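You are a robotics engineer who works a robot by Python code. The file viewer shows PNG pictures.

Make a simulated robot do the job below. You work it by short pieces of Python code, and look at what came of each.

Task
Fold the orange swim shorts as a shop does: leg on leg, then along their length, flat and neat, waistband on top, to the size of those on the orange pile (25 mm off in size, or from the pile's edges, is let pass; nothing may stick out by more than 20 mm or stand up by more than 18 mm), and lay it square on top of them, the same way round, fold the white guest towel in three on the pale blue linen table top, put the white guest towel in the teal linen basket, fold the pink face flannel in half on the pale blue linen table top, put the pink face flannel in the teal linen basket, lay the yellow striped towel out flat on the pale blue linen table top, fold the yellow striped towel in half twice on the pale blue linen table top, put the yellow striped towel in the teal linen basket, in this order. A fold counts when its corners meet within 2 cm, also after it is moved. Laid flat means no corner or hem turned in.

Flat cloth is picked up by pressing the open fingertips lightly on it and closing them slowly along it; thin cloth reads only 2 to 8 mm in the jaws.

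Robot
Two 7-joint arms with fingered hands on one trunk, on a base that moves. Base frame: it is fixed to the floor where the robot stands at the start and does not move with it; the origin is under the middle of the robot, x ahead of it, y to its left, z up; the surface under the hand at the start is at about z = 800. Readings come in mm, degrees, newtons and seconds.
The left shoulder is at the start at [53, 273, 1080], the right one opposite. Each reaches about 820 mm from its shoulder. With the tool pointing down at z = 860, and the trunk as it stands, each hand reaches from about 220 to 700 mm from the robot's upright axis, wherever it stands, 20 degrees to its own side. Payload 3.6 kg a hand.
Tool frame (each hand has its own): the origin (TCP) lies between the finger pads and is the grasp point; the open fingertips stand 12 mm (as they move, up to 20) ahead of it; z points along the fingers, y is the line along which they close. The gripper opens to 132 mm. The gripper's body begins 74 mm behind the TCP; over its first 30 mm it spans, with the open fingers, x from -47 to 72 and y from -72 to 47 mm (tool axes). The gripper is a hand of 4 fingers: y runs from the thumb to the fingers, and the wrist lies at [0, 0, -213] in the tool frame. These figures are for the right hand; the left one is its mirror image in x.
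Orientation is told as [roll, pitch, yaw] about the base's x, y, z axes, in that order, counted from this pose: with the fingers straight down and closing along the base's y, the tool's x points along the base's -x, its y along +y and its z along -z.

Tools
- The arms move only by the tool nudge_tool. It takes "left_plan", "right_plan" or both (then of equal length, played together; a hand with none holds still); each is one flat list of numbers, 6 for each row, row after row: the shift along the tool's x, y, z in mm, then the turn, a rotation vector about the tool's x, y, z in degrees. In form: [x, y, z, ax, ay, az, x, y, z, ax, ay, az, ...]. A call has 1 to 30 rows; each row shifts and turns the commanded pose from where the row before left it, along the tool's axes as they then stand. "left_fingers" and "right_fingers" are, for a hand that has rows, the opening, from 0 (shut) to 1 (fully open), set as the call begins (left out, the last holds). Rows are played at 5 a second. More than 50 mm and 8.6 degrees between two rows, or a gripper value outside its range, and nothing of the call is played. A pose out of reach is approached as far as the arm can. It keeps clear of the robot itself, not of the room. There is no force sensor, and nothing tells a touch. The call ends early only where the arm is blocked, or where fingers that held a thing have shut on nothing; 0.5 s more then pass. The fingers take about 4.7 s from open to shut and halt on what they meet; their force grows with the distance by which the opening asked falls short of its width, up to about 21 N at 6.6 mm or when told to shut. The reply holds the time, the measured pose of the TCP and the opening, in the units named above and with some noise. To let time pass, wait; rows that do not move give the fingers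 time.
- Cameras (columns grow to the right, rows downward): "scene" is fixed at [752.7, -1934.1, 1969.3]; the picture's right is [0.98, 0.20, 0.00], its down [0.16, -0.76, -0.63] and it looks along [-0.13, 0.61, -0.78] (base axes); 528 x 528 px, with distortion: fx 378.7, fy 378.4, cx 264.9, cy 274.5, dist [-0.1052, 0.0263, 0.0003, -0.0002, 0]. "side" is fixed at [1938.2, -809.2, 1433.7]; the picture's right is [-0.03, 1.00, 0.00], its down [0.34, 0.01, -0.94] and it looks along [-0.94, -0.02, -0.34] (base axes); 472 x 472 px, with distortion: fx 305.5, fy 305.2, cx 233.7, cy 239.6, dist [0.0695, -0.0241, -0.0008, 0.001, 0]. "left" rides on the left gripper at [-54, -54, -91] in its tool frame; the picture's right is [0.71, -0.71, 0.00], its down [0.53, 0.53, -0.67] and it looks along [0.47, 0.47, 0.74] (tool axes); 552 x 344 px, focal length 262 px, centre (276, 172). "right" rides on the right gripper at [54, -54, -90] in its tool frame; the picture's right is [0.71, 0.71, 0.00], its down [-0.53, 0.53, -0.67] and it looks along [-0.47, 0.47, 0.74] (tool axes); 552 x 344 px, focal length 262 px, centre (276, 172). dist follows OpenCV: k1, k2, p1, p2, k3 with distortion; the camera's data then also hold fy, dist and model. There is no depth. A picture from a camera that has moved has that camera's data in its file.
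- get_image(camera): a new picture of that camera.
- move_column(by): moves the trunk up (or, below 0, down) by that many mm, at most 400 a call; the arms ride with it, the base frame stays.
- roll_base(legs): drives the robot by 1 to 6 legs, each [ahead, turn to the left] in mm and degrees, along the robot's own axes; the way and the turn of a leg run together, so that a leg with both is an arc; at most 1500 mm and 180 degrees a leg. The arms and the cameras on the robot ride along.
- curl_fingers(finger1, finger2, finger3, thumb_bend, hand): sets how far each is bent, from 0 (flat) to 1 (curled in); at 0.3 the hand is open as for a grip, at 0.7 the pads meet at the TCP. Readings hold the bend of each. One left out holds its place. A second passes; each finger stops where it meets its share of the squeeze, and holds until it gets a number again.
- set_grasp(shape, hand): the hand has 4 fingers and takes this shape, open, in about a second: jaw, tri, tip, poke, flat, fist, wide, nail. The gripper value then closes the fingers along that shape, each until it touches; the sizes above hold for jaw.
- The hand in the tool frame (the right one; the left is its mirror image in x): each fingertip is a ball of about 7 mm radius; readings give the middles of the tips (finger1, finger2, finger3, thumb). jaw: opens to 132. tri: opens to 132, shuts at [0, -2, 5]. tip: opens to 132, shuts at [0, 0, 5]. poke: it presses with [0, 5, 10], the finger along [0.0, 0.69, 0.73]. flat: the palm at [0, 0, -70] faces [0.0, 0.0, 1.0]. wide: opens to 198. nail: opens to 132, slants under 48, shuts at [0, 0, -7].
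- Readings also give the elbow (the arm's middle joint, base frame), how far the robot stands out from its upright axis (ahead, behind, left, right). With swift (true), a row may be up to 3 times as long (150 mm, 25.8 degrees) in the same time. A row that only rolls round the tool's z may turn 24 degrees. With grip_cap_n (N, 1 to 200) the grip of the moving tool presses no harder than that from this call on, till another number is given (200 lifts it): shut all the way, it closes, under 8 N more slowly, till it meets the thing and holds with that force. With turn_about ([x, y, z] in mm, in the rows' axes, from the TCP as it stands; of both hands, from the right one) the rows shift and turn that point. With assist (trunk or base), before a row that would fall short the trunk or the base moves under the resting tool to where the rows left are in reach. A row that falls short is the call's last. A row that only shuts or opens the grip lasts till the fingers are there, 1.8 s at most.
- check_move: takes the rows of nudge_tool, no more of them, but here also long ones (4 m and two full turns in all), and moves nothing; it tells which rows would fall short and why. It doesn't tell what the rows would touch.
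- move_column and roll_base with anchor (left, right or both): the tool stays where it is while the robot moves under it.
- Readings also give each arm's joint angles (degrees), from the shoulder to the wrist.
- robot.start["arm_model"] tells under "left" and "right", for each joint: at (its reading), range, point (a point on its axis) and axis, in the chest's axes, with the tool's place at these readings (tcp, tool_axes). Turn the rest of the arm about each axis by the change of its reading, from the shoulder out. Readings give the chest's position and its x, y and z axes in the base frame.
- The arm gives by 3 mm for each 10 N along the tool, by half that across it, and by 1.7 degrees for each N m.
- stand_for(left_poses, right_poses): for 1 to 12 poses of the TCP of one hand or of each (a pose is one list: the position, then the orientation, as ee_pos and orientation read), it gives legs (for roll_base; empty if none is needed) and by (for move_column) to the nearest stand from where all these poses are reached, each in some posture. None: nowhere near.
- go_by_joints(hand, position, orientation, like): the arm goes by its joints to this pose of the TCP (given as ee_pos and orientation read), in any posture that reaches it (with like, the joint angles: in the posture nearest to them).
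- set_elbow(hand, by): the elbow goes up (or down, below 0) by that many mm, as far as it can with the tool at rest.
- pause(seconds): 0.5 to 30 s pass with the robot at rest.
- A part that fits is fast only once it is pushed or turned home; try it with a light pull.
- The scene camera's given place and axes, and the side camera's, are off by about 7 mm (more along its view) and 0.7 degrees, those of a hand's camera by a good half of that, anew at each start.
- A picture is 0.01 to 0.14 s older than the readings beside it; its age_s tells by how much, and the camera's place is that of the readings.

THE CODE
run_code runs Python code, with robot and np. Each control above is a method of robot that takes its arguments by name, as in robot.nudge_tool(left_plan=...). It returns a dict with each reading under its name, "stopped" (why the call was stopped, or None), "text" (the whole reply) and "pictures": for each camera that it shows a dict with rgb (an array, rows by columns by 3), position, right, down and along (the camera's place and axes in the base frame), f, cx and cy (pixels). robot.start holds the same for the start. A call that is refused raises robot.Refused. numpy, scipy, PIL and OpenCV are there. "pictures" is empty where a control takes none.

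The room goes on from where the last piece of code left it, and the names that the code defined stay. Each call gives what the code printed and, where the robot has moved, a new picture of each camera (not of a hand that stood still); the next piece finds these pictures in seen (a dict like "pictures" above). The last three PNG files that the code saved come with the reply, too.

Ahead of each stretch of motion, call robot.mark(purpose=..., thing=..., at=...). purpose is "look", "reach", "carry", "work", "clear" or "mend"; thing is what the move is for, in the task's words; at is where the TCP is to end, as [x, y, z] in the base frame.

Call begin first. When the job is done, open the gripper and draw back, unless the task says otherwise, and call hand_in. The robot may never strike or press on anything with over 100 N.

Request:
begin()

```text
The code runs in /workdir/runs/start0.
t: 0.0
left_ee_pos: [421.8, -9.2, 1121.3]
left_orientation: [-0.4, -0.3, 0.0]
left_gripper_width: 131.9
left_shape: jaw
left_bend: [0.3, 0.3, 0.3, 0.3]
left_fingertips: [[-73.4, 0.2, 4.8], [0.5, 72.5, 5.0], [73.4, 0.2, 5.2], [0.1, -72.7, 4.3]]
left_joint angles: [133.3, 29.9, -86.7, 70.0, -49.6, 96.2, -21.6]
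left_elbow: [294.0, 248.0, 1278.1]
right_ee_pos: [332.2, -355.6, 1103.0]
right_orientation: [0.3, -0.1, 0.2]
right_gripper_width: 131.9
right_shape: jaw
right_bend: [0.3, 0.3, 0.3, 0.3]
right_fingertips: [[72.6, 0.0, 5.9], [-0.2, 70.9, 4.8], [-72.3, 0.6, 5.0], [-0.2, -72.5, 5.2]]
right_joint angles: [151.7, 95.0, -115.6, 114.8, 127.3, -100.9, -45.7]
right_elbow: [115.0, -535.1, 1238.9]
trunk travel left (down, up): [-326.0, 350.0]
robot x, y, heading: [-0.8, 2.1, -0.0]
stands out: [500.0, 260.0, 340.0, 610.0]
chest position: [17.3, 0.1, 1054.1]
chest axes: [[0.9969, 0.0, -0.0782], [0.0, 1.0, 0.0001], [0.0782, -0.0001, 0.9969]]
at 0 s; pictures: scene, right, left, side
```

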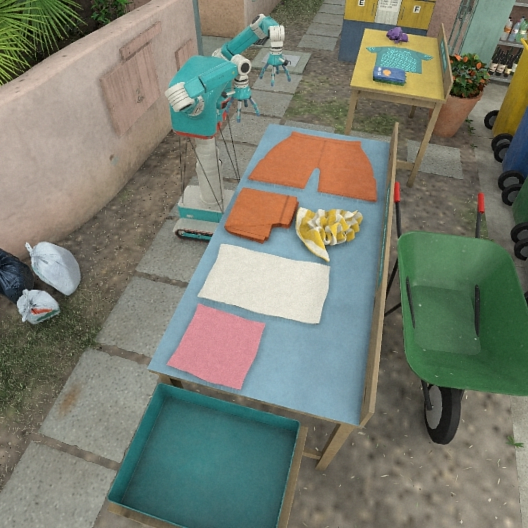

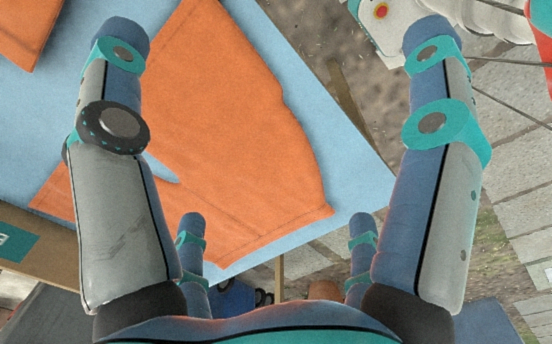

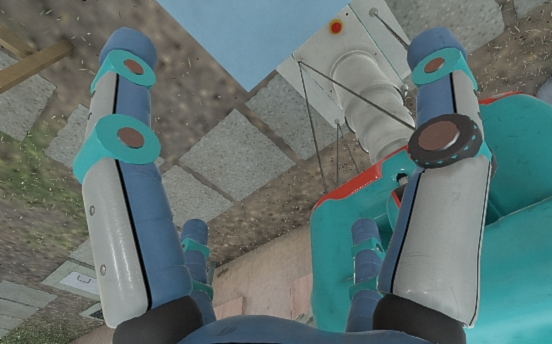

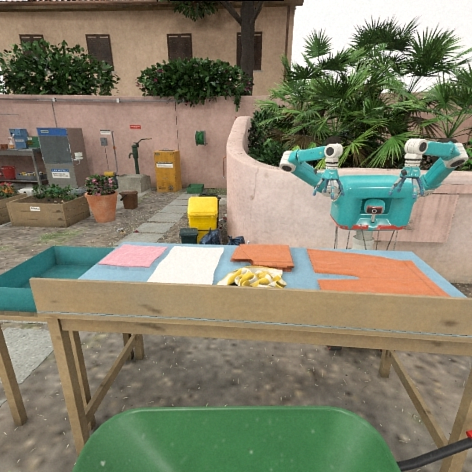

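```python
import numpy as np, cv2, os
from PIL import Image
print(os.getcwd())
for k,v in robot.start.items():
    if k not in('pictures','text'): print(k,v)
for k,v in robot.start['pictures'].items():
    print(k,{a:b for a,b in v.items() if a!='rgb'})
P0=robot.start['pictures']
def save(name,img,s=1):
    if s!=1: img=cv2.resize(img,None,fx=s,fy=s,interpolation=cv2.INTER_CUBIC)
    Image.fromarray(img).save(name)
save('scene0.png',P0['scene']['rgb'][100:528,90:430],3)
save('side0.png',P0['side']['rgb'][130:350],3)
print([m for m in dir(robot) if not m.startswith('_')])
```

```text
/workdir/runs/start0
stopped None
t 0.0
left_ee_pos [421.8, -9.2, 1121.3]
left_orientation [-0.4, -0.3, 0.0]
left_gripper_width 131.9
left_shape jaw
left_bend [0.3, 0.3, 0.3, 0.3]
left_fingertips [[-73.4, 0.2, 4.8], [0.5, 72.5, 5.0], [73.4, 0.2, 5.2], [0.1, -72.7, 4.3]]
left_joint angles [133.3, 29.9, -86.7, 70.0, -49.6, 96.2, -21.6]
left_elbow [294.0, 248.0, 1278.1]
right_ee_pos [332.2, -355.6, 1103.0]
right_orientation [0.3, -0.1, 0.2]
right_gripper_width 131.9
right_shape jaw
right_bend [0.3, 0.3, 0.3, 0.3]
right_fingertips [[72.6, 0.0, 5.9], [-0.2, 70.9, 4.8], [-72.3, 0.6, 5.0], [-0.2, -72.5, 5.2]]
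right_joint angles [151.7, 95.0, -115.6, 114.8, 127.3, -100.9, -45.7]
right_elbow [115.0, -535.1, 1238.9]
trunk travel left (down, up) [-326.0, 350.0]
robot x, y, heading [-0.8, 2.1, -0.0]
stands out [500.0, 260.0, 340.0, 610.0]
chest position [17.3, 0.1, 1054.1]
chest axes [[0.9969, 0.0, -0.0782], [0.0, 1.0, 0.0001], [0.0782, -0.0001, 0.9969]]
arm_model {'left': {'at': [133.32, 29.94, -86.68, 70.01, -49.61, 96.17, -21.6], 'range': [[-66.0, 170.0], [-23.0, 147.0], [-147.0, 147.0], [2.0, 144.0], [-164.0, 164.0], [-115.0, 115.0], [-172.0, 172.0]], 'point': [[19.5, 214.6, -4.0], [34.1, 272.6, 28.3], [100.5, 273.9, 94.3], [258.8, 247.9, 245.3], [309.9, 173.0, 278.9], [379.5, -7.8, 307.2], [384.2, -8.1, 252.4]], 'axis': [[0.0002, -0.9554, -0.2955], [-0.6866, -0.215, 0.6946], [-0.7091, -0.0131, -0.705], [0.6947, 0.1581, -0.7017], [-0.3557, 0.9234, -0.1442], [0.9263, 0.3688, 0.0767], [-0.0851, 0.0064, 0.9964]], 'slides': [False, False, False, False, False, False, False], 'tcp': [397.6, -9.2, 95.1], 'tool_axes': [[-0.9964, -0.0008, -0.0851], [-0.0003, 1.0, -0.0065], [0.0851, -0.0064, -0.9964]]}, 'right': {'at': [151.72, 94.99, -115.65, 114.76, 127.34, -100.91, -45.72], 'range': [[-66.0, 170.0], [-23.0, 147.0], [-147.0, 147.0], [2.0, 144.0], [-164.0, 164.0], [-115.0, 115.0], [-172.0, 172.0]], 'point': [[19.5, -214.5, -4.0], [29.0, -271.4, 32.1], [38.3, -353.6, 75.8], [83.4, -535.3, 192.0], [158.7, -491.1, 233.3], [292.5, -356.6, 282.1], [297.0, -356.3, 227.3]], 'axis': [[-0.0002, -0.9553, 0.2956], [0.881, -0.14, -0.4519], [0.0997, -0.8788, 0.4667], [-0.5941, 0.3237, 0.7364], [0.6831, 0.6865, 0.2493], [0.6981, -0.714, 0.0533], [0.0814, 0.0052, -0.9967]], 'slides': [False, False, False, False, False, False, False], 'tcp': [309.8, -355.5, 69.9], 'tool_axes': [[-0.9967, -0.0028, -0.0814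], [-0.0032, 1.0, 0.005], [0.0814, 0.0052, -0.9967]]}}
scene {'position': array([  752.7, -1934.1,  1969.3]), 'right': array([0.979, 0.204, 0.   ]), 'down': array([ 0.159 , -0.7632, -0.6263]), 'along': array([-0.1278,  0.6131, -0.7796]), 'f': 378.7, 'cx': 264.9, 'cy': 274.5, 'fy': 378.4, 'dist': array([-0.1052,  0.0263,  0.0003, -0.0002,  0.    ]), 'model': 'radial', 'age_s': 0.031}
right {'position': array([ 278.3, -411.1, 1192.1]), 'right': array([-0.7085,  0.7058,  0.0018]), 'down': array([0.5236, 0.5239, 0.6718]), 'along': array([ 0.4731,  0.4769, -0.7408]), 'f': 262.3, 'cx': 276.0, 'cy': 172.0, 'age_s': 0.026}
left {'position': array([ 475.6,  -62.3, 1212.4]), 'right': array([-0.7072, -0.7071,  0.001 ]), 'down': array([-0.5297,  0.5307,  0.6616]), 'along': array([-0.4683,  0.4674, -0.7498]), 'f': 262.3, 'cx': 276.0, 'cy': 172.0, 'age_s': 0.04}
side {'position': array([1938.2, -809.2, 1433.7]), 'right': array([-0.0258,  0.9997,  0.    ]), 'down': array([ 0.3428,  0.0088, -0.9394]), 'along': array([-0.9391, -0.0242, -0.3429]), 'f': 305.5, 'cx': 233.7, 'cy': 239.6, 'fy': 305.2, 'dist': array([ 0.0695, -0.0241, -0.0008,  0.001 ,  0.    ]), 'model': 'radial', 'age_s': 0.02}
['Refused', 'start']
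at 0 s; pictures: scene0.png, side0.png
```

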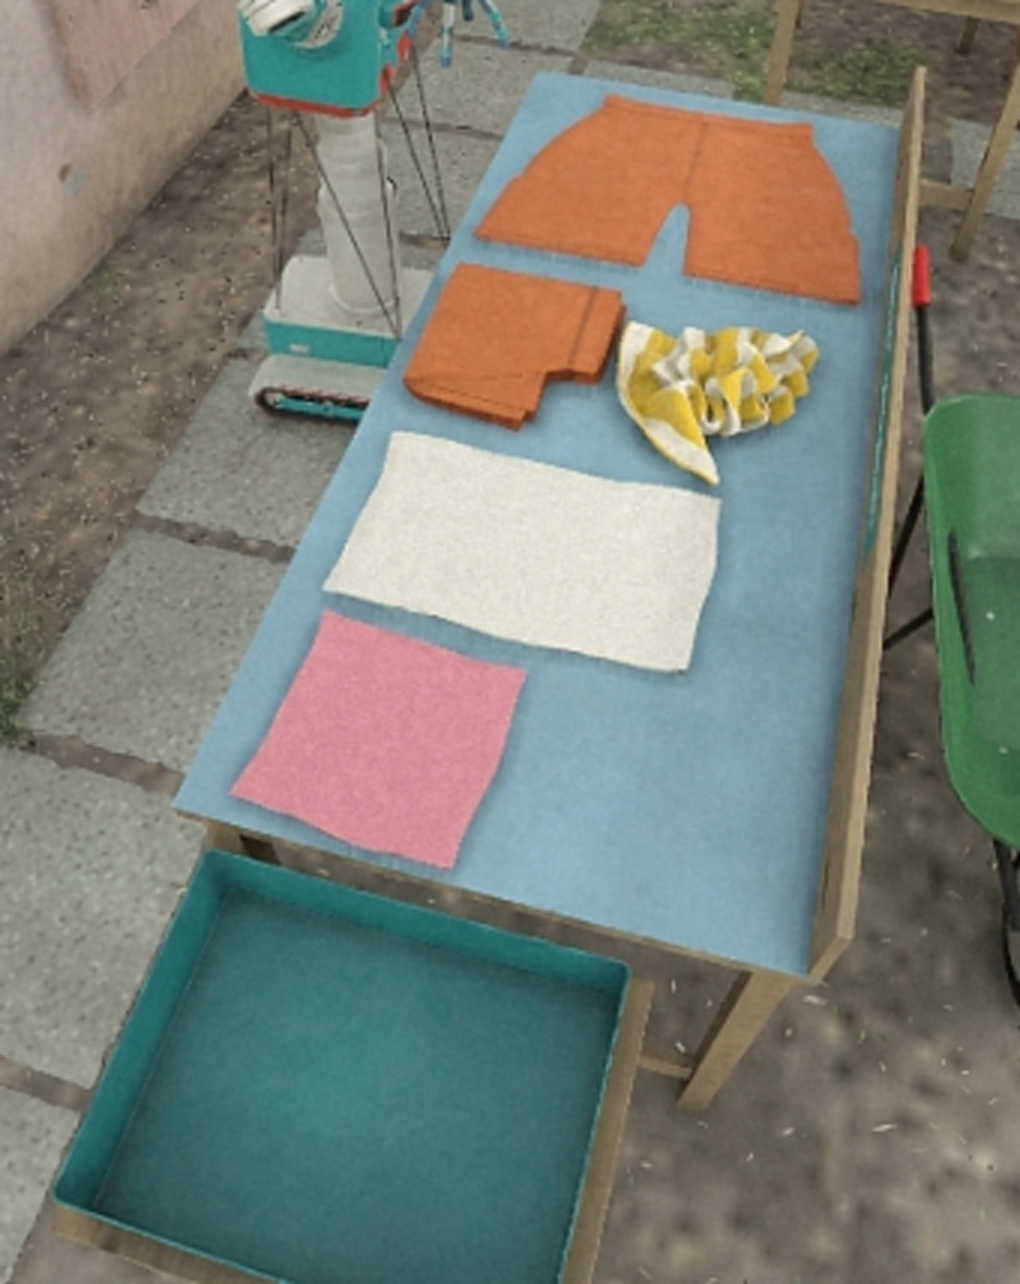

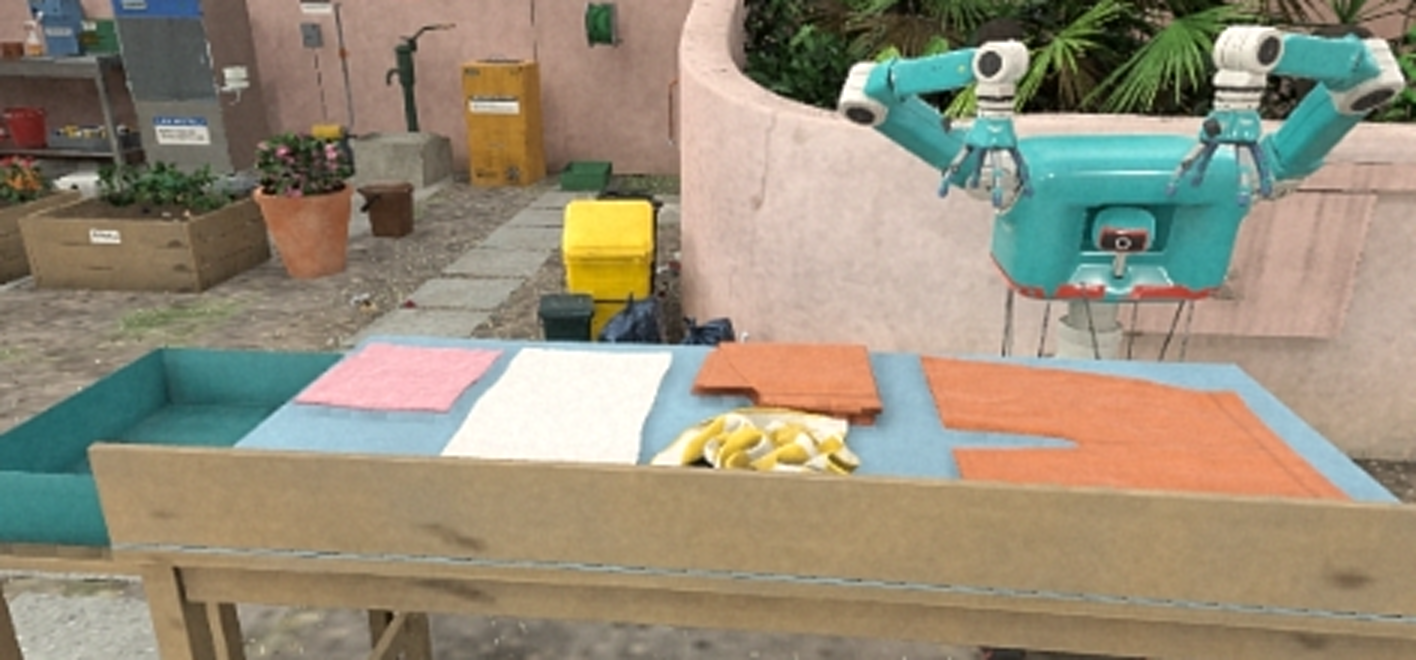

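```python
from scipy.spatial.transform import Rotation as Rot
def proj(c,P):
    P=np.asarray(P,float); d=P-np.asarray(c['position'])
    x=d@c['right'];y=d@c['down'];z=d@c['along']
    z=np.where(z<1e-3,1e-3,z)
    x=x/z;y=y/z
    if 'dist' in c and c['dist'] is not None:
        k1,k2,p1,p2,k3=c['dist'];r2=np.minimum(x*x+y*y,3)
        rad=1+k1*r2+k2*r2**2+k3*r2**3
        x,y=x*rad+2*p1*x*y+p2*(r2+2*x*x),y*rad+p1*(r2+2*y*y)+2*p2*x*y
    return np.stack([c['f']*x+c['cx'],c.get('fy',c['f'])*y+c['cy']],-1)
def ray(c,uv):
    uv=np.asarray(uv,float).reshape(-1,2)
    K=np.array([[c['f'],0,c['cx']],[0,c.get('fy',c['f']),c['cy']],[0,0,1]])
    dist=np.array(c['dist']) if c.get('dist') is not None else np.zeros(5)
    n=cv2.undistortPoints(uv.reshape(-1,1,2),K,dist).reshape(-1,2)
    d=n[:,:1]*c['right']+n[:,1:]*c['down']+c['along']
    return d/np.linalg.norm(d,axis=1,keepdims=True)
def back(c,uv,z=800):
    d=ray(c,uv);p=np.asarray(c['position']);t=(z-p[2])/d[:,2]
    return (p+d*t[:,None]).squeeze()
def tri(obs):
    A=np.zeros((3,3));b=np.zeros(3);L=[]
    for c,uv in obs:
        d=ray(c,uv)[0];M=np.eye(3)-np.outer(d,d);A+=M;b+=M@c['position'];L.append((M,c['position']))
    X=np.linalg.solve(A,b)
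    return X,[round(float(np.linalg.norm(M@(X-p))),1) for M,p in L]
def top(c,xr,yr,z=800,s=1.0,grid=100,marks=None):
    # image: up = +x, left = +y
    xs=np.arange(xr[1],xr[0],-1/s);ys=np.arange(yr[1],yr[0],-1/s)
    X,Y=np.meshgrid(xs,ys,indexing='ij')
    uv=proj(c,np.stack([X,Y,np.full_like(X,z)],-1)).astype(np.float32)
    im=cv2.remap(c['rgb'],uv[...,0],uv[...,1],cv2.INTER_CUBIC)
    if grid:
        ov=im.copy()
        for x in range(int(np.ceil(xr[0]/grid))*grid,int(xr[1])+1,grid):
            r=int((xr[1]-x)*s);cv2.line(ov,(0,r),(im.shape[1],r),(0,0,0),1)
        for y in range(int(np.ceil(yr[0]/grid))*grid,int(yr[1])+1,grid):
            r=int((yr[1]-y)*s);cv2.line(ov,(r,0),(r,im.shape[0]),(0,0,0),1)
        im=cv2.addWeighted(im,0.75,ov,0.25,0)
        for x in range(int(np.ceil(xr[0]/grid))*grid,int(xr[1])+1,grid):
            r=int((xr[1]-x)*s);cv2.putText(im,str(x),(2,r-2),0,0.4,(255,255,255),1,cv2.LINE_AA)
        for y in range(int(np.ceil(yr[0]/grid))*grid,int(yr[1])+1,grid):
            r=int((yr[1]-y)*s);cv2.putText(im,str(y),(r+2,12),0,0.4,(255,255,255),1,cv2.LINE_AA)
    if marks is not None:
        for m in marks: cv2.circle(im,(int((yr[1]-m[1])*s),int((xr[1]-m[0])*s)),4,(0,255,0),1,cv2.LINE_AA)
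    return im
save('top_scene.png',top(P0['scene'],(150,1150),(-2200,100),s=0.7))
save('top_side.png',top(P0['side'],(150,1150),(-2200,100),s=0.7))
save('top_right.png',top(P0['right'],(150,1150),(-900,100),s=1))
```

```text
at 0 s; pictures: top_scene.png, top_side.png, top_right.png
```

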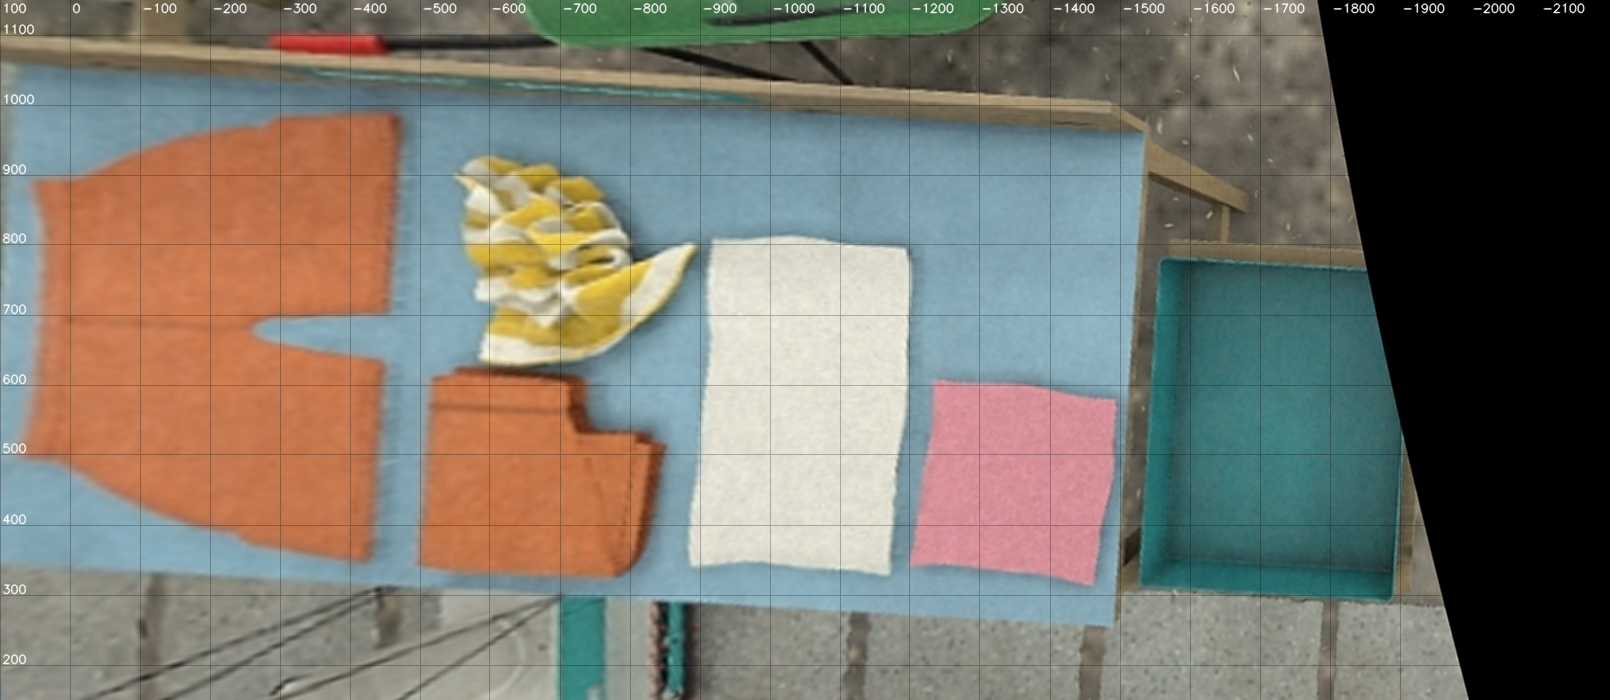

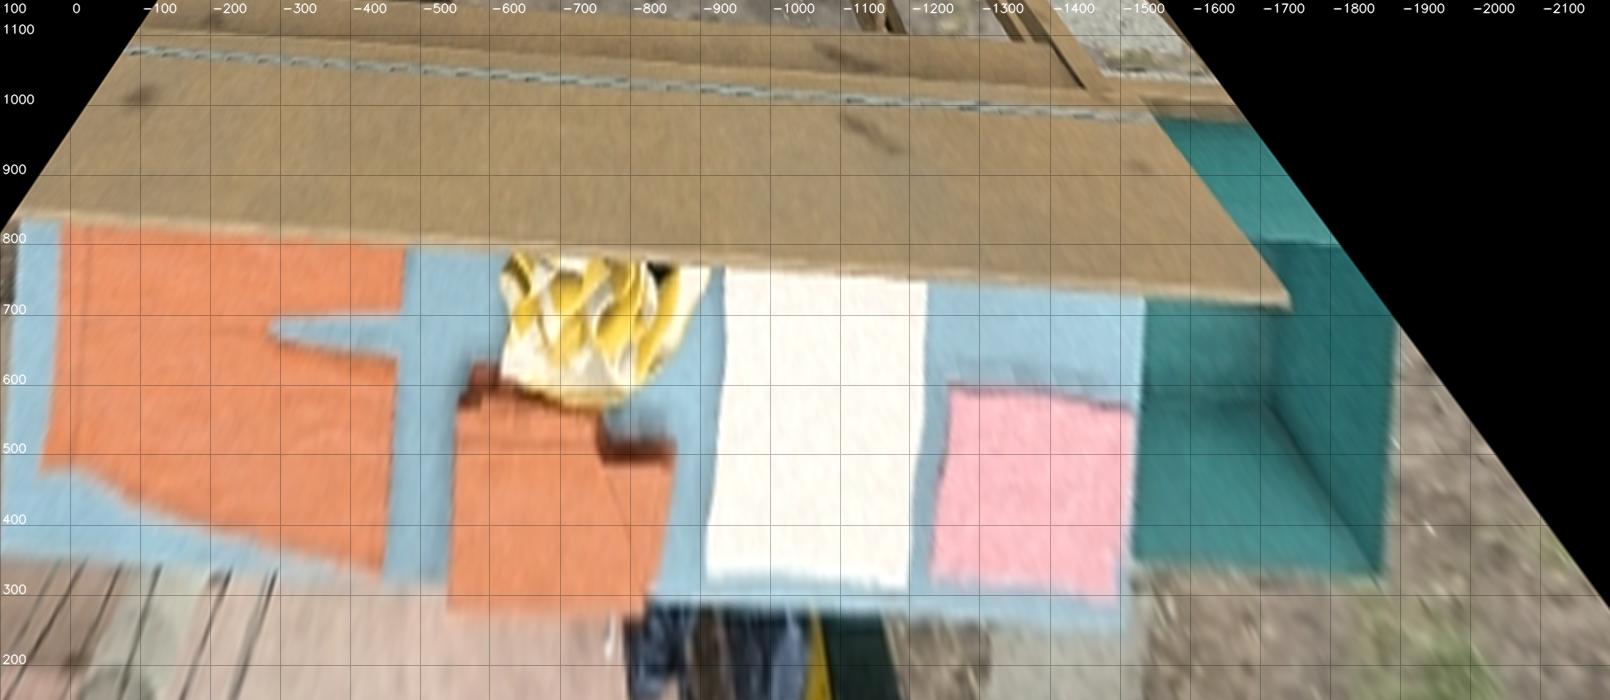

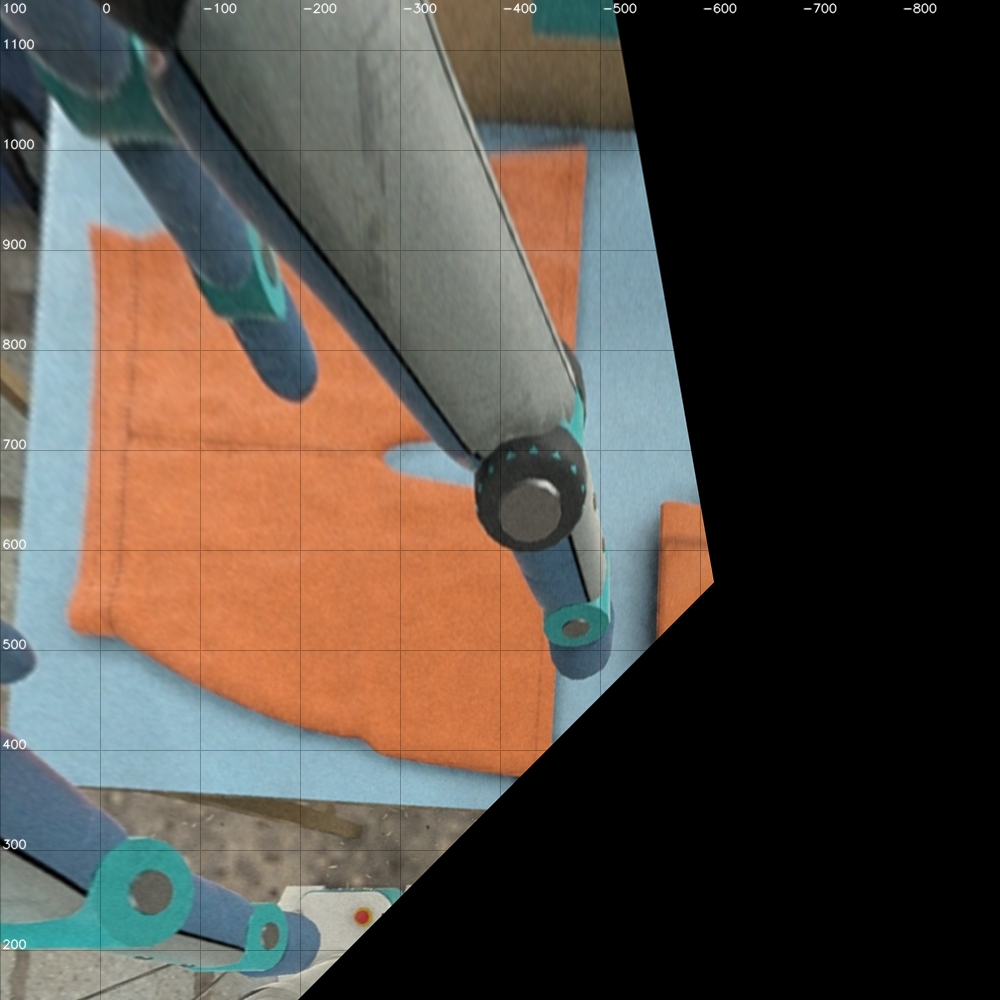

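```python
def grab(cam,n=4):
    ims=[];c=None
    for i in range(n):
        r=robot.get_image(camera=cam);c=dict(r['pictures'][cam]);ims.append(c['rgb'].astype(np.float32))
    c['rgb']=np.clip(np.mean(ims,0)+0.5,0,255).astype(np.uint8)
    return c
r=robot.get_image(camera='scene');print(r['text']);print(r.keys())
S0=grab('scene',8);D0=grab('side',8);R0=grab('right',4);L0=grab('left',4)
def crop(c,x0,y0,x1,y1,s,step=10):
    im=c['rgb'][y0:y1,x0:x1]
    im=cv2.resize(im,None,fx=s,fy=s,interpolation=cv2.INTER_CUBIC).copy()
    for x in range(-(-x0//step)*step,x1,step):
        u=int((x-x0+0.5)*s);cv2.line(im,(u,0),(u,6),(255,0,0),1);cv2.putText(im,str(x),(u-10,18),0,0.35,(255,255,255),1,cv2.LINE_AA)
    for y in range(-(-y0//step)*step,y1,step):
        u=int((y-y0+0.5)*s);cv2.line(im,(0,u),(6,u),(255,0,0),1);cv2.putText(im,str(y),(8,u+4),0,0.35,(255,255,255),1,cv2.LINE_AA)
    return im
save('a.png',crop(S0,210,115,400,270,7))
save('b.png',crop(S0,150,0,320,260,5))
save('c.png',crop(D0,200,130,472,400,5))
```

```text
taken
dict_keys(['stopped', 'text', 'taken', 'pictures'])
at 0 s; pictures: a.png, b.png, c.png
```

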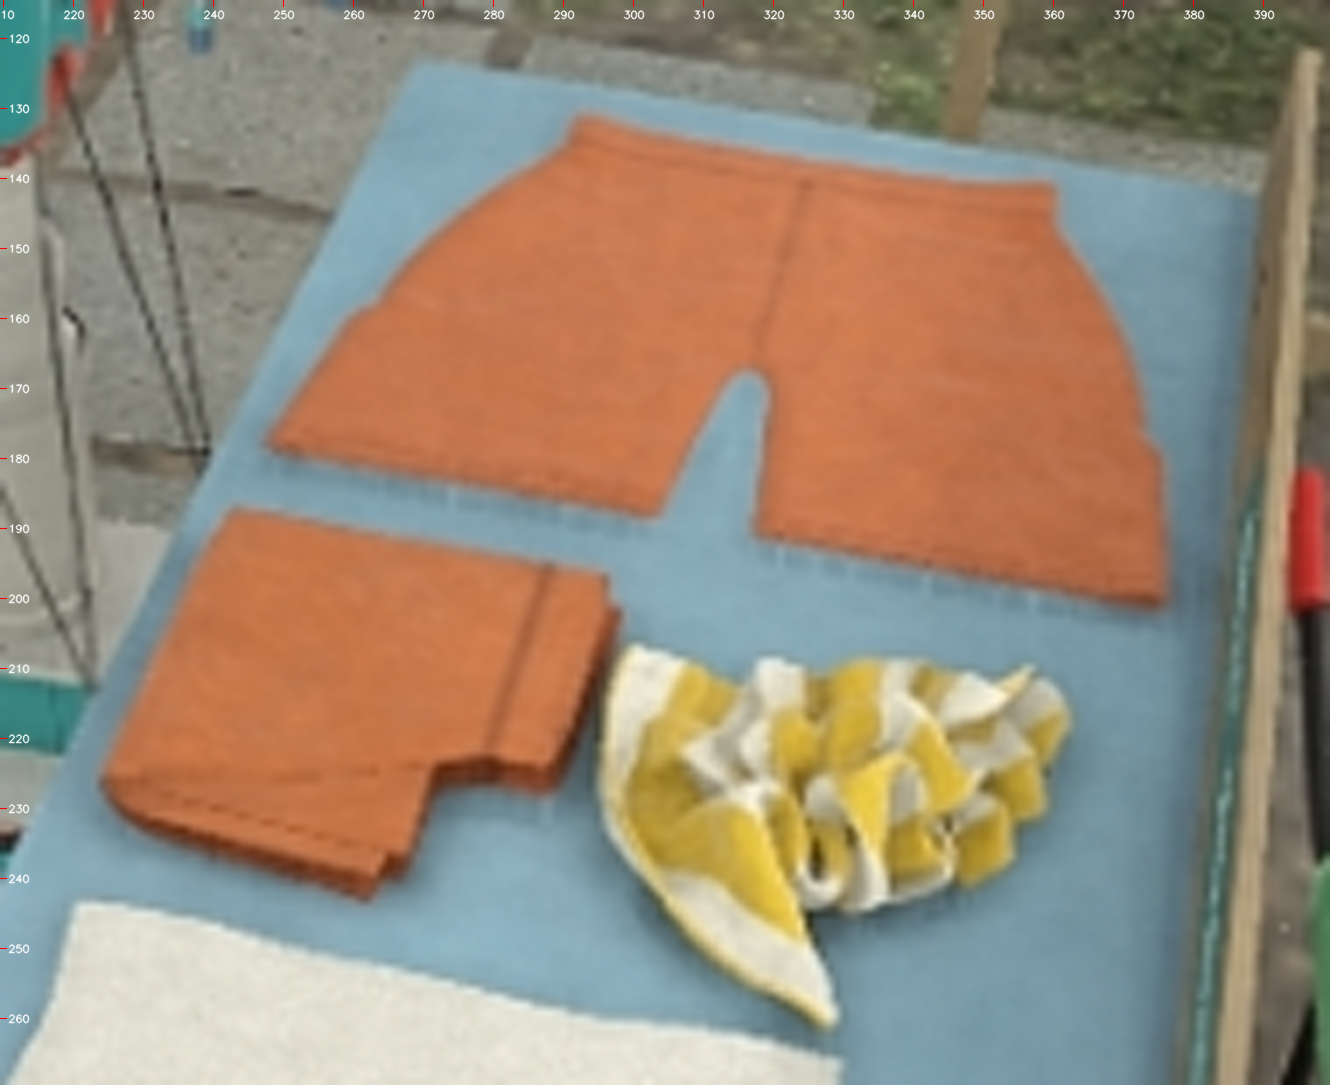

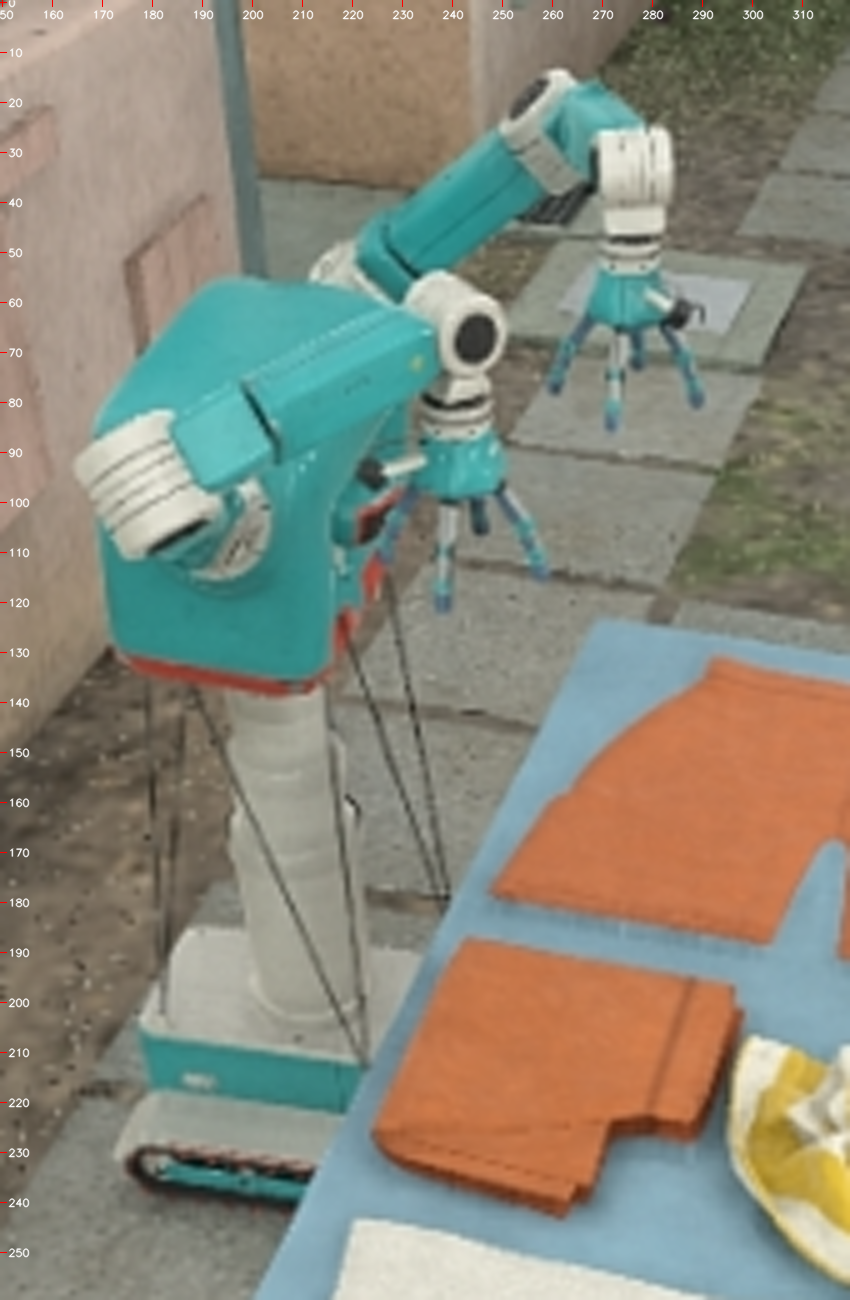

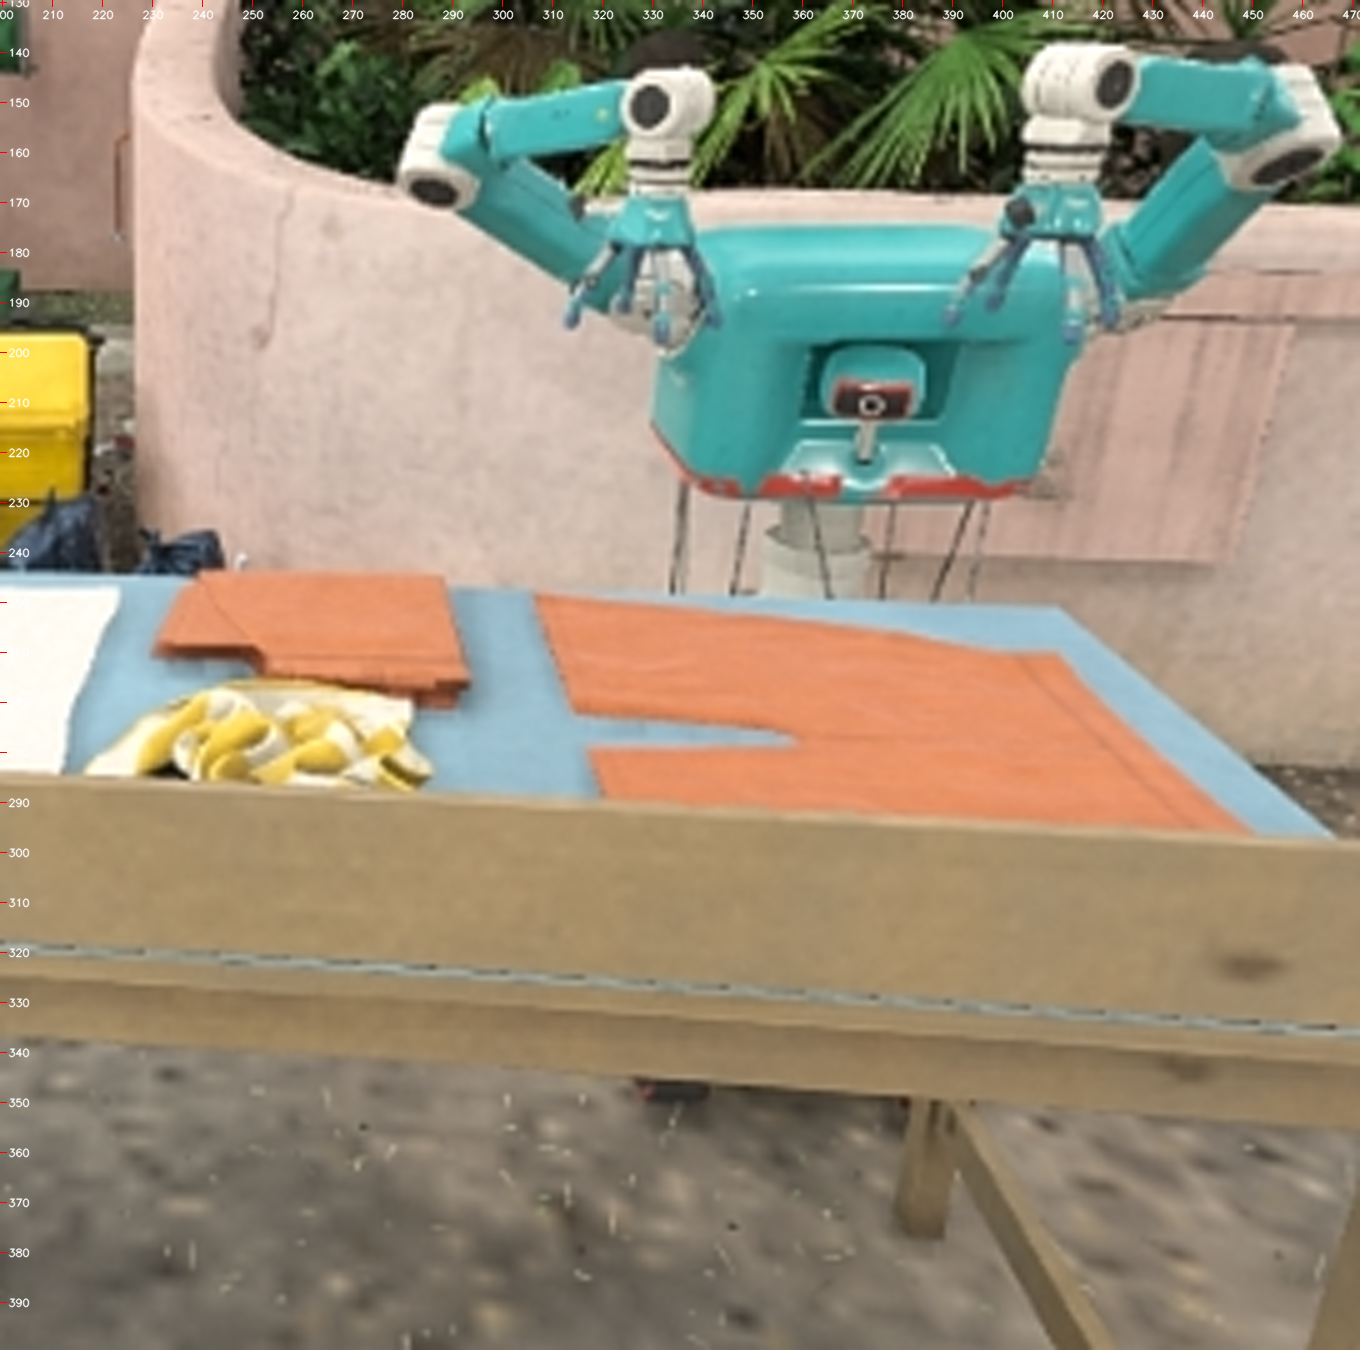

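```python
save('a.png',crop(R0,0,0,420,300,3,20))
save('b.png',crop(S0,135,235,390,440,5))
save('c.png',crop(D0,0,225,240,330,6))
```

```text
at 0 s; pictures: a.png, b.png, c.png
```

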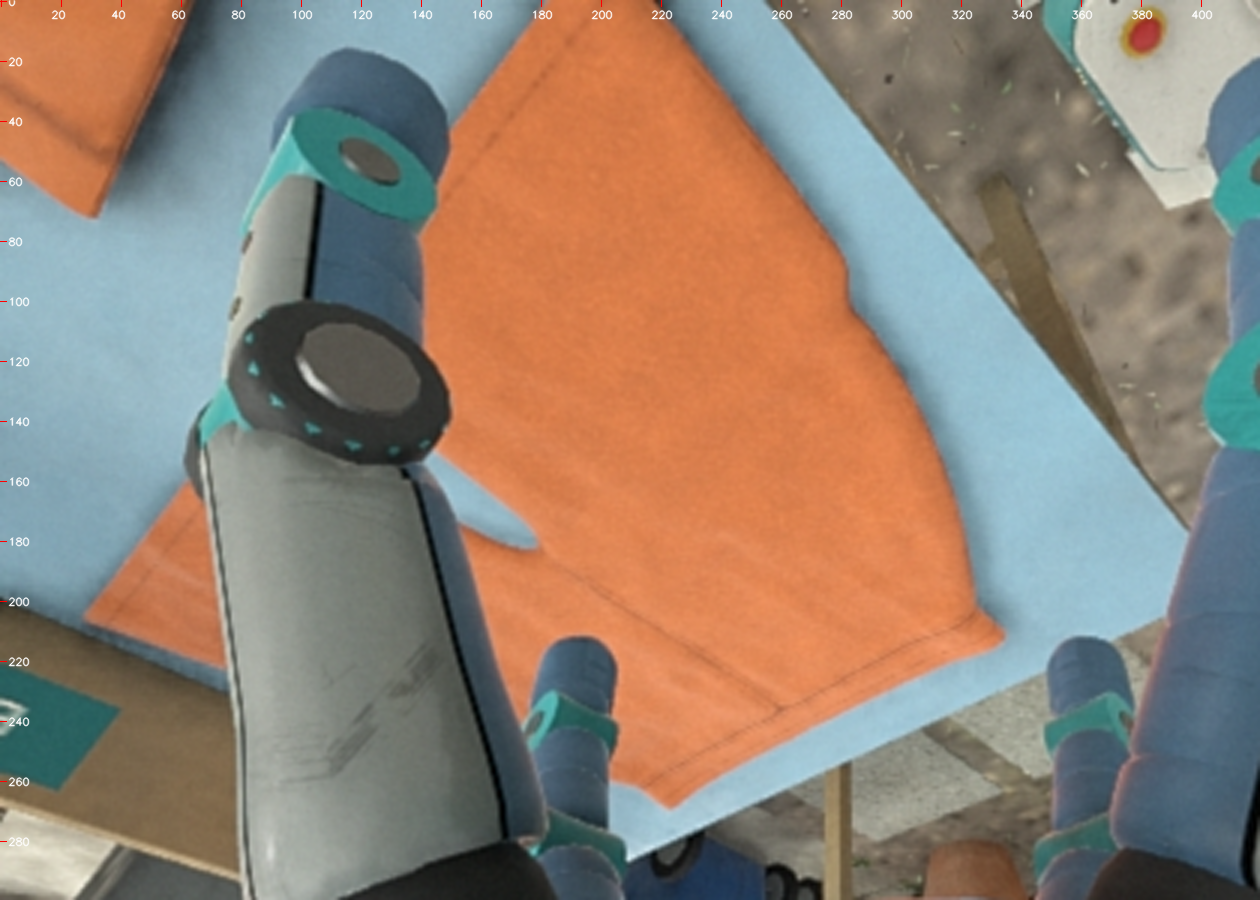

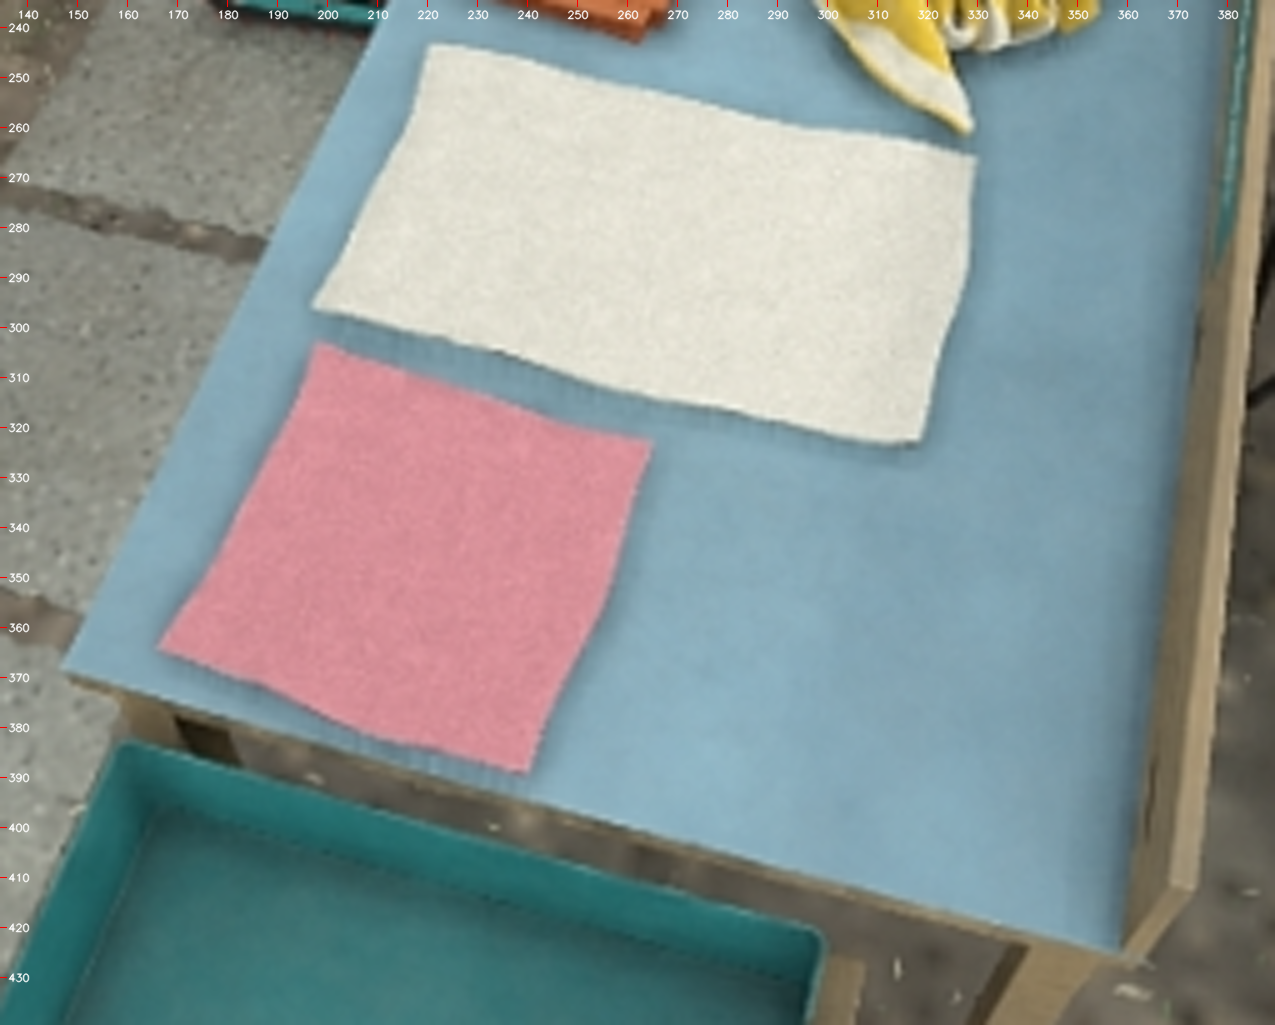

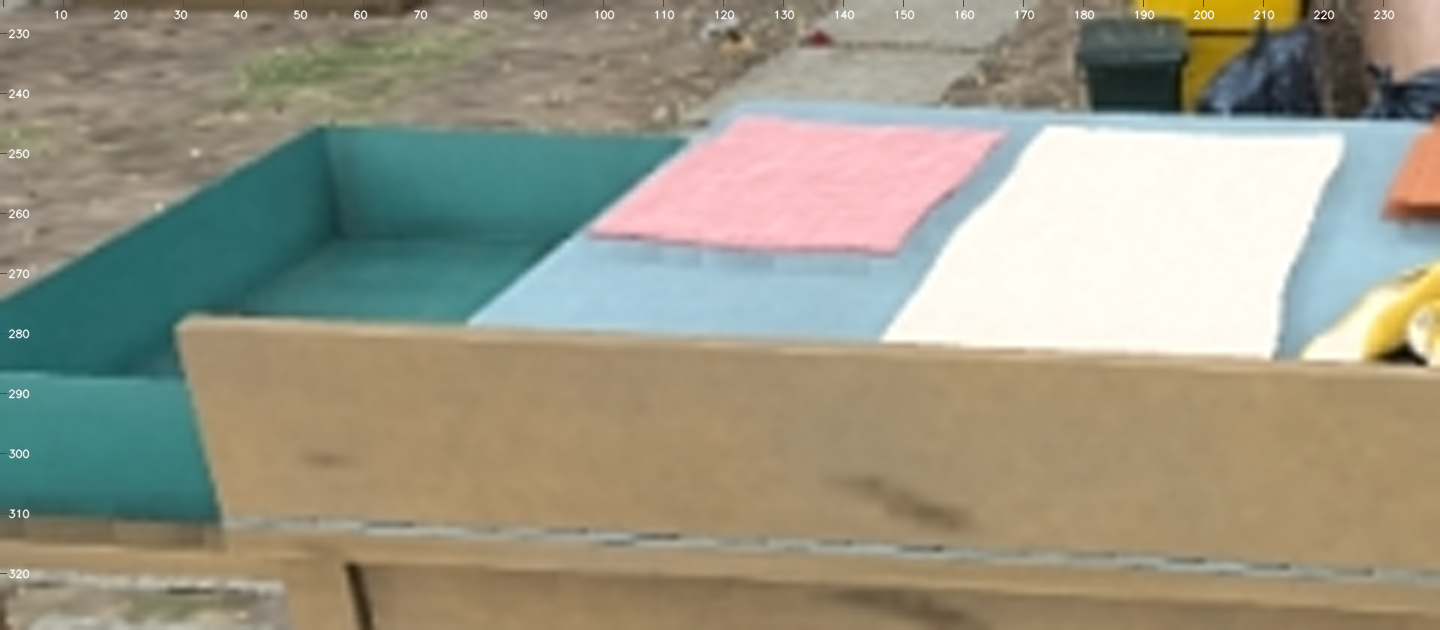

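```python
from scipy.optimize import least_squares
RB=np.diag([-1.,1,-1])
def Rori(o): return Rot.from_euler('xyz',o,degrees=True).as_matrix()@RB
def oriR(R): return Rot.from_matrix(R@RB.T).as_euler('xyz',degrees=True)
def adj(c,p):
    c=dict(c);A=np.stack([c['right'],c['down'],c['along']],1)
    U,_,Vt=np.linalg.svd(A);A=U@Vt
    A2=A@Rot.from_rotvec(np.radians(p[3:6])).as_matrix()
    c['position']=np.asarray(c['position'])+A@p[:3];c['right'],c['down'],c['along']=A2.T
    return c
def px(u,v,x0,y0,s): return (x0+u/s-0.5,y0+v/s-0.5)
sa=lambda u,v:px(u,v,210,115,7); sb=lambda u,v:px(u,v,150,0,5); sc=lambda u,v:px(u,v,135,235,5)
da=lambda u,v:px(u,v,200,130,5); db=lambda u,v:px(u,v,0,225,6); ra=lambda u,v:px(u,v,0,0,3)
st=robot.start
def tips(h,s=None):
    s=s or st
    return np.array(s[h+'_ee_pos'])+np.array(s[h+'_fingertips'])@Rori(s[h+'_orientation']).T
tr=tips('right');tl=tips('left');print(tr,tl)
known=[('S',tr[3],sb(443,603)),('S',tr[2],sb(541,571)),('S',tr[1],sb(481,527)),('S',tr[0],sb(388,553)),
('S',tl[3],sb(611,423)),('S',tl[0],sb(697,399)),('S',tl[2],sb(554,384)),('S',tl[1],sb(638,362)),
('D',tr[3],da(571,320)),('D',tr[2],da(662,335)),('D',tr[1],da(714,320)),('D',tr[0],da(622,305)),
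('D',tl[3],da(952,318)),('D',tl[0],da(1072,333)),('D',tl[1],da(1111,319)),('D',tl[2],da(993,303))]
feats={ # name:(dz or None, obs)
'tabNL':(0,{'S':sa(415,61),'D':da(1058,607),'L':(248,91.5)}),
'tabNR':(0,{'S':sc(61,668),'D':db(738,101)}),
'wN':(4,{'S':sa(577,114),'D':da(1059,654),'R':ra(1006,636)}),
'wF':(4,{'S':sa(1055,184),'R':ra(671,808)}),
'crotch':(4,{'S':sa(750,367),'D':da(799,738),'R':ra(541,547)}),
'seam':(5,{'S':sa(806,181),'R':ra(781,709)}),
'hNo':(4,{'S':sa(266,446),'D':da(533,594)}),
'hNi':(4,{'S':sa(660,519),'D':da(573,713)}),
'hFi':(4,{'S':sa(754,537),'D':da(587,749)}),
'hFo':(4,{'S':sa(1168,608),'R':ra(83,620)}),
'notchN':(4,{'S':sa(380,303),'R':ra(849,303)}),
'pileFL':(None,{'S':sa(610,576),'D':da(470,681),'R':ra(96,218)}),
'pileNL':(None,{'S':sa(230,507),'D':da(443,577)}),
'pk1':(2,{'S':sc(316,342),'D':db(1008,131)}),
'pk2':(2,{'S':sc(158,648),'D':db(742,117)}),
'pk3':(2,{'S':sc(529,773),'D':db(587,236)}),
'pk4':(2,{'S':sc(653,440),'D':db(897,253)}),
'wh1':(2,{'S':sc(428,44),'D':db(1345,135)}),
'wh2':(2,{'S':sc(311,307),'D':db(1044,127)}),
'boardR':(None,{'S':sc(1196,887),'D':db(176,324)}),
}
names=list(feats);C0={'S':S0,'D':D0,'R':R0,'L':L0};ci='SDRL'
sig={'S':[5,5,8,.5,.5,.5],'D':[5,5,8,.5,.5,.5],'R':[3,3,4,.35,.35,.35],'L':[3,3,4,.35,.35,.35]}
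def res(x):
    cams={k:adj(C0[k],x[6*i:6*i+6]) for i,k in enumerate(ci)};r=[]
    for i,k in enumerate(ci): r+=list(x[6*i:6*i+6]/sig[k])
    zt=x[24];r.append((zt-800)/5)
    for k,P,uv in known: r+=list((proj(cams[k],P)-uv)/1.0)
    for j,n in enumerate(names):
        P=x[25+3*j:28+3*j];dz,ob=feats[n]
        if dz is not None:r.append((P[2]-zt-dz)/1.5)
        for k,uv in ob.items(): r+=list((proj(cams[k],P)-uv)/(0.5 if k in 'SD' else 1))
    return np.array(r)
x0=np.r_[np.zeros(24),800,np.concatenate([tri([(C0[k],uv) for k,uv in feats[n][1].items()])[0] for n in names])]
so=least_squares(res,x0,loss='soft_l1');x=so.x
np.set_printoptions(precision=1,suppress=True,linewidth=150)
print(np.round(x[:24].reshape(4,6),2).tolist(),x[24],np.sqrt(np.mean(so.fun**2)))
for j,n in enumerate(names):print(n,x[25+3*j:28+3*j])
CAL={'scene':x[0:6].copy(),'side':x[6:12].copy(),'right':x[12:18].copy(),'left':x[18:24].copy()}
S=adj(S0,CAL['scene']);D=adj(D0,CAL['side']);Rr=adj(R0,CAL['right'])
for k,P,uv in known: print(k,proj({'S':S,'D':D}[k],P)-uv,end=' ')
save('a.png',top(S,(250,1100),(-950,150),z=803,s=1.3))
save('b.png',top(S,(250,700),(-950,-450),z=828,s=2,grid=50))
```

```text
[[ 259.61074228 -355.82249296 1096.97337902]
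 [ 332.16015645 -284.67554624 1098.57165144]
 [ 404.50598464 -354.72142807 1098.12940497]
 [ 332.66271026 -428.07060553 1097.42082147]] [[ 495.22413318   -9.03351492 1116.88310628]
 [ 421.32883617   63.26332692 1115.79143797]
 [ 348.42823981   -9.03630743 1115.71448202]
 [ 421.71985802  -81.92824777 1117.5071708 ]]
[[-0.86, 1.12, 1.38, -0.48, 0.57, -0.05], [-0.6, 1.56, -0.01, -0.39, 0.18, -0.08], [-1.05, 1.89, -3.38, 0.05, 0.07, -0.01], [0.44, -0.06, 0.05, 0.01, 0.05, 0.01]] 796.2396133604417 0.49883362518764535
tabNL [374.3 103.2 795.5]
tabNR [  271.5 -1496.5   795.9]
wN [520.7  29.9 801.1]
wF [914.9  10.3 801.7]
crotch [ 697.5 -279.8  798.8]
seam [716.4 -28.8 801.6]
hNo [ 372.7 -448.9  800.4]
hNi [ 657.6 -468.9  799.6]
hFi [ 724.1 -471.8  798.8]
hFo [1007.2 -487.3  800.3]
notchN [ 412.9 -261.6  799.8]
pileFL [ 633.1 -557.2  816.3]
pileNL [ 371.3 -546.8  820.6]
pk1 [  360.6 -1212.2   798.8]
pk2 [  331.  -1470.    798.6]
pk3 [  593.7 -1501.    798. ]
pk4 [  622.3 -1242.5   798.5]
wh1 [ 359.9 -901.4  798.3]
wh2 [  347.1 -1182.2   798.6]
boardR [  989.2 -1540.6   925.8]
S [-0.1  0. ] S [-0.3 -0.1] S [-0.3 -0.3] S [-0.6  0.6] S [ 0.6 -0.3] S [ 0.3 -0.1] S [0.6 0.4] S [0.3 0.4] D [-0.2 -0.2] D [-0.4 -0.3] D [-0.9 -0.4] D [0.1 0.1] D [ 0.4 -0.1] D [0.1 0.2] D [-0.2 -0.1] D [0.4 0.2]
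at 0 s; pictures: a.png, b.png
```

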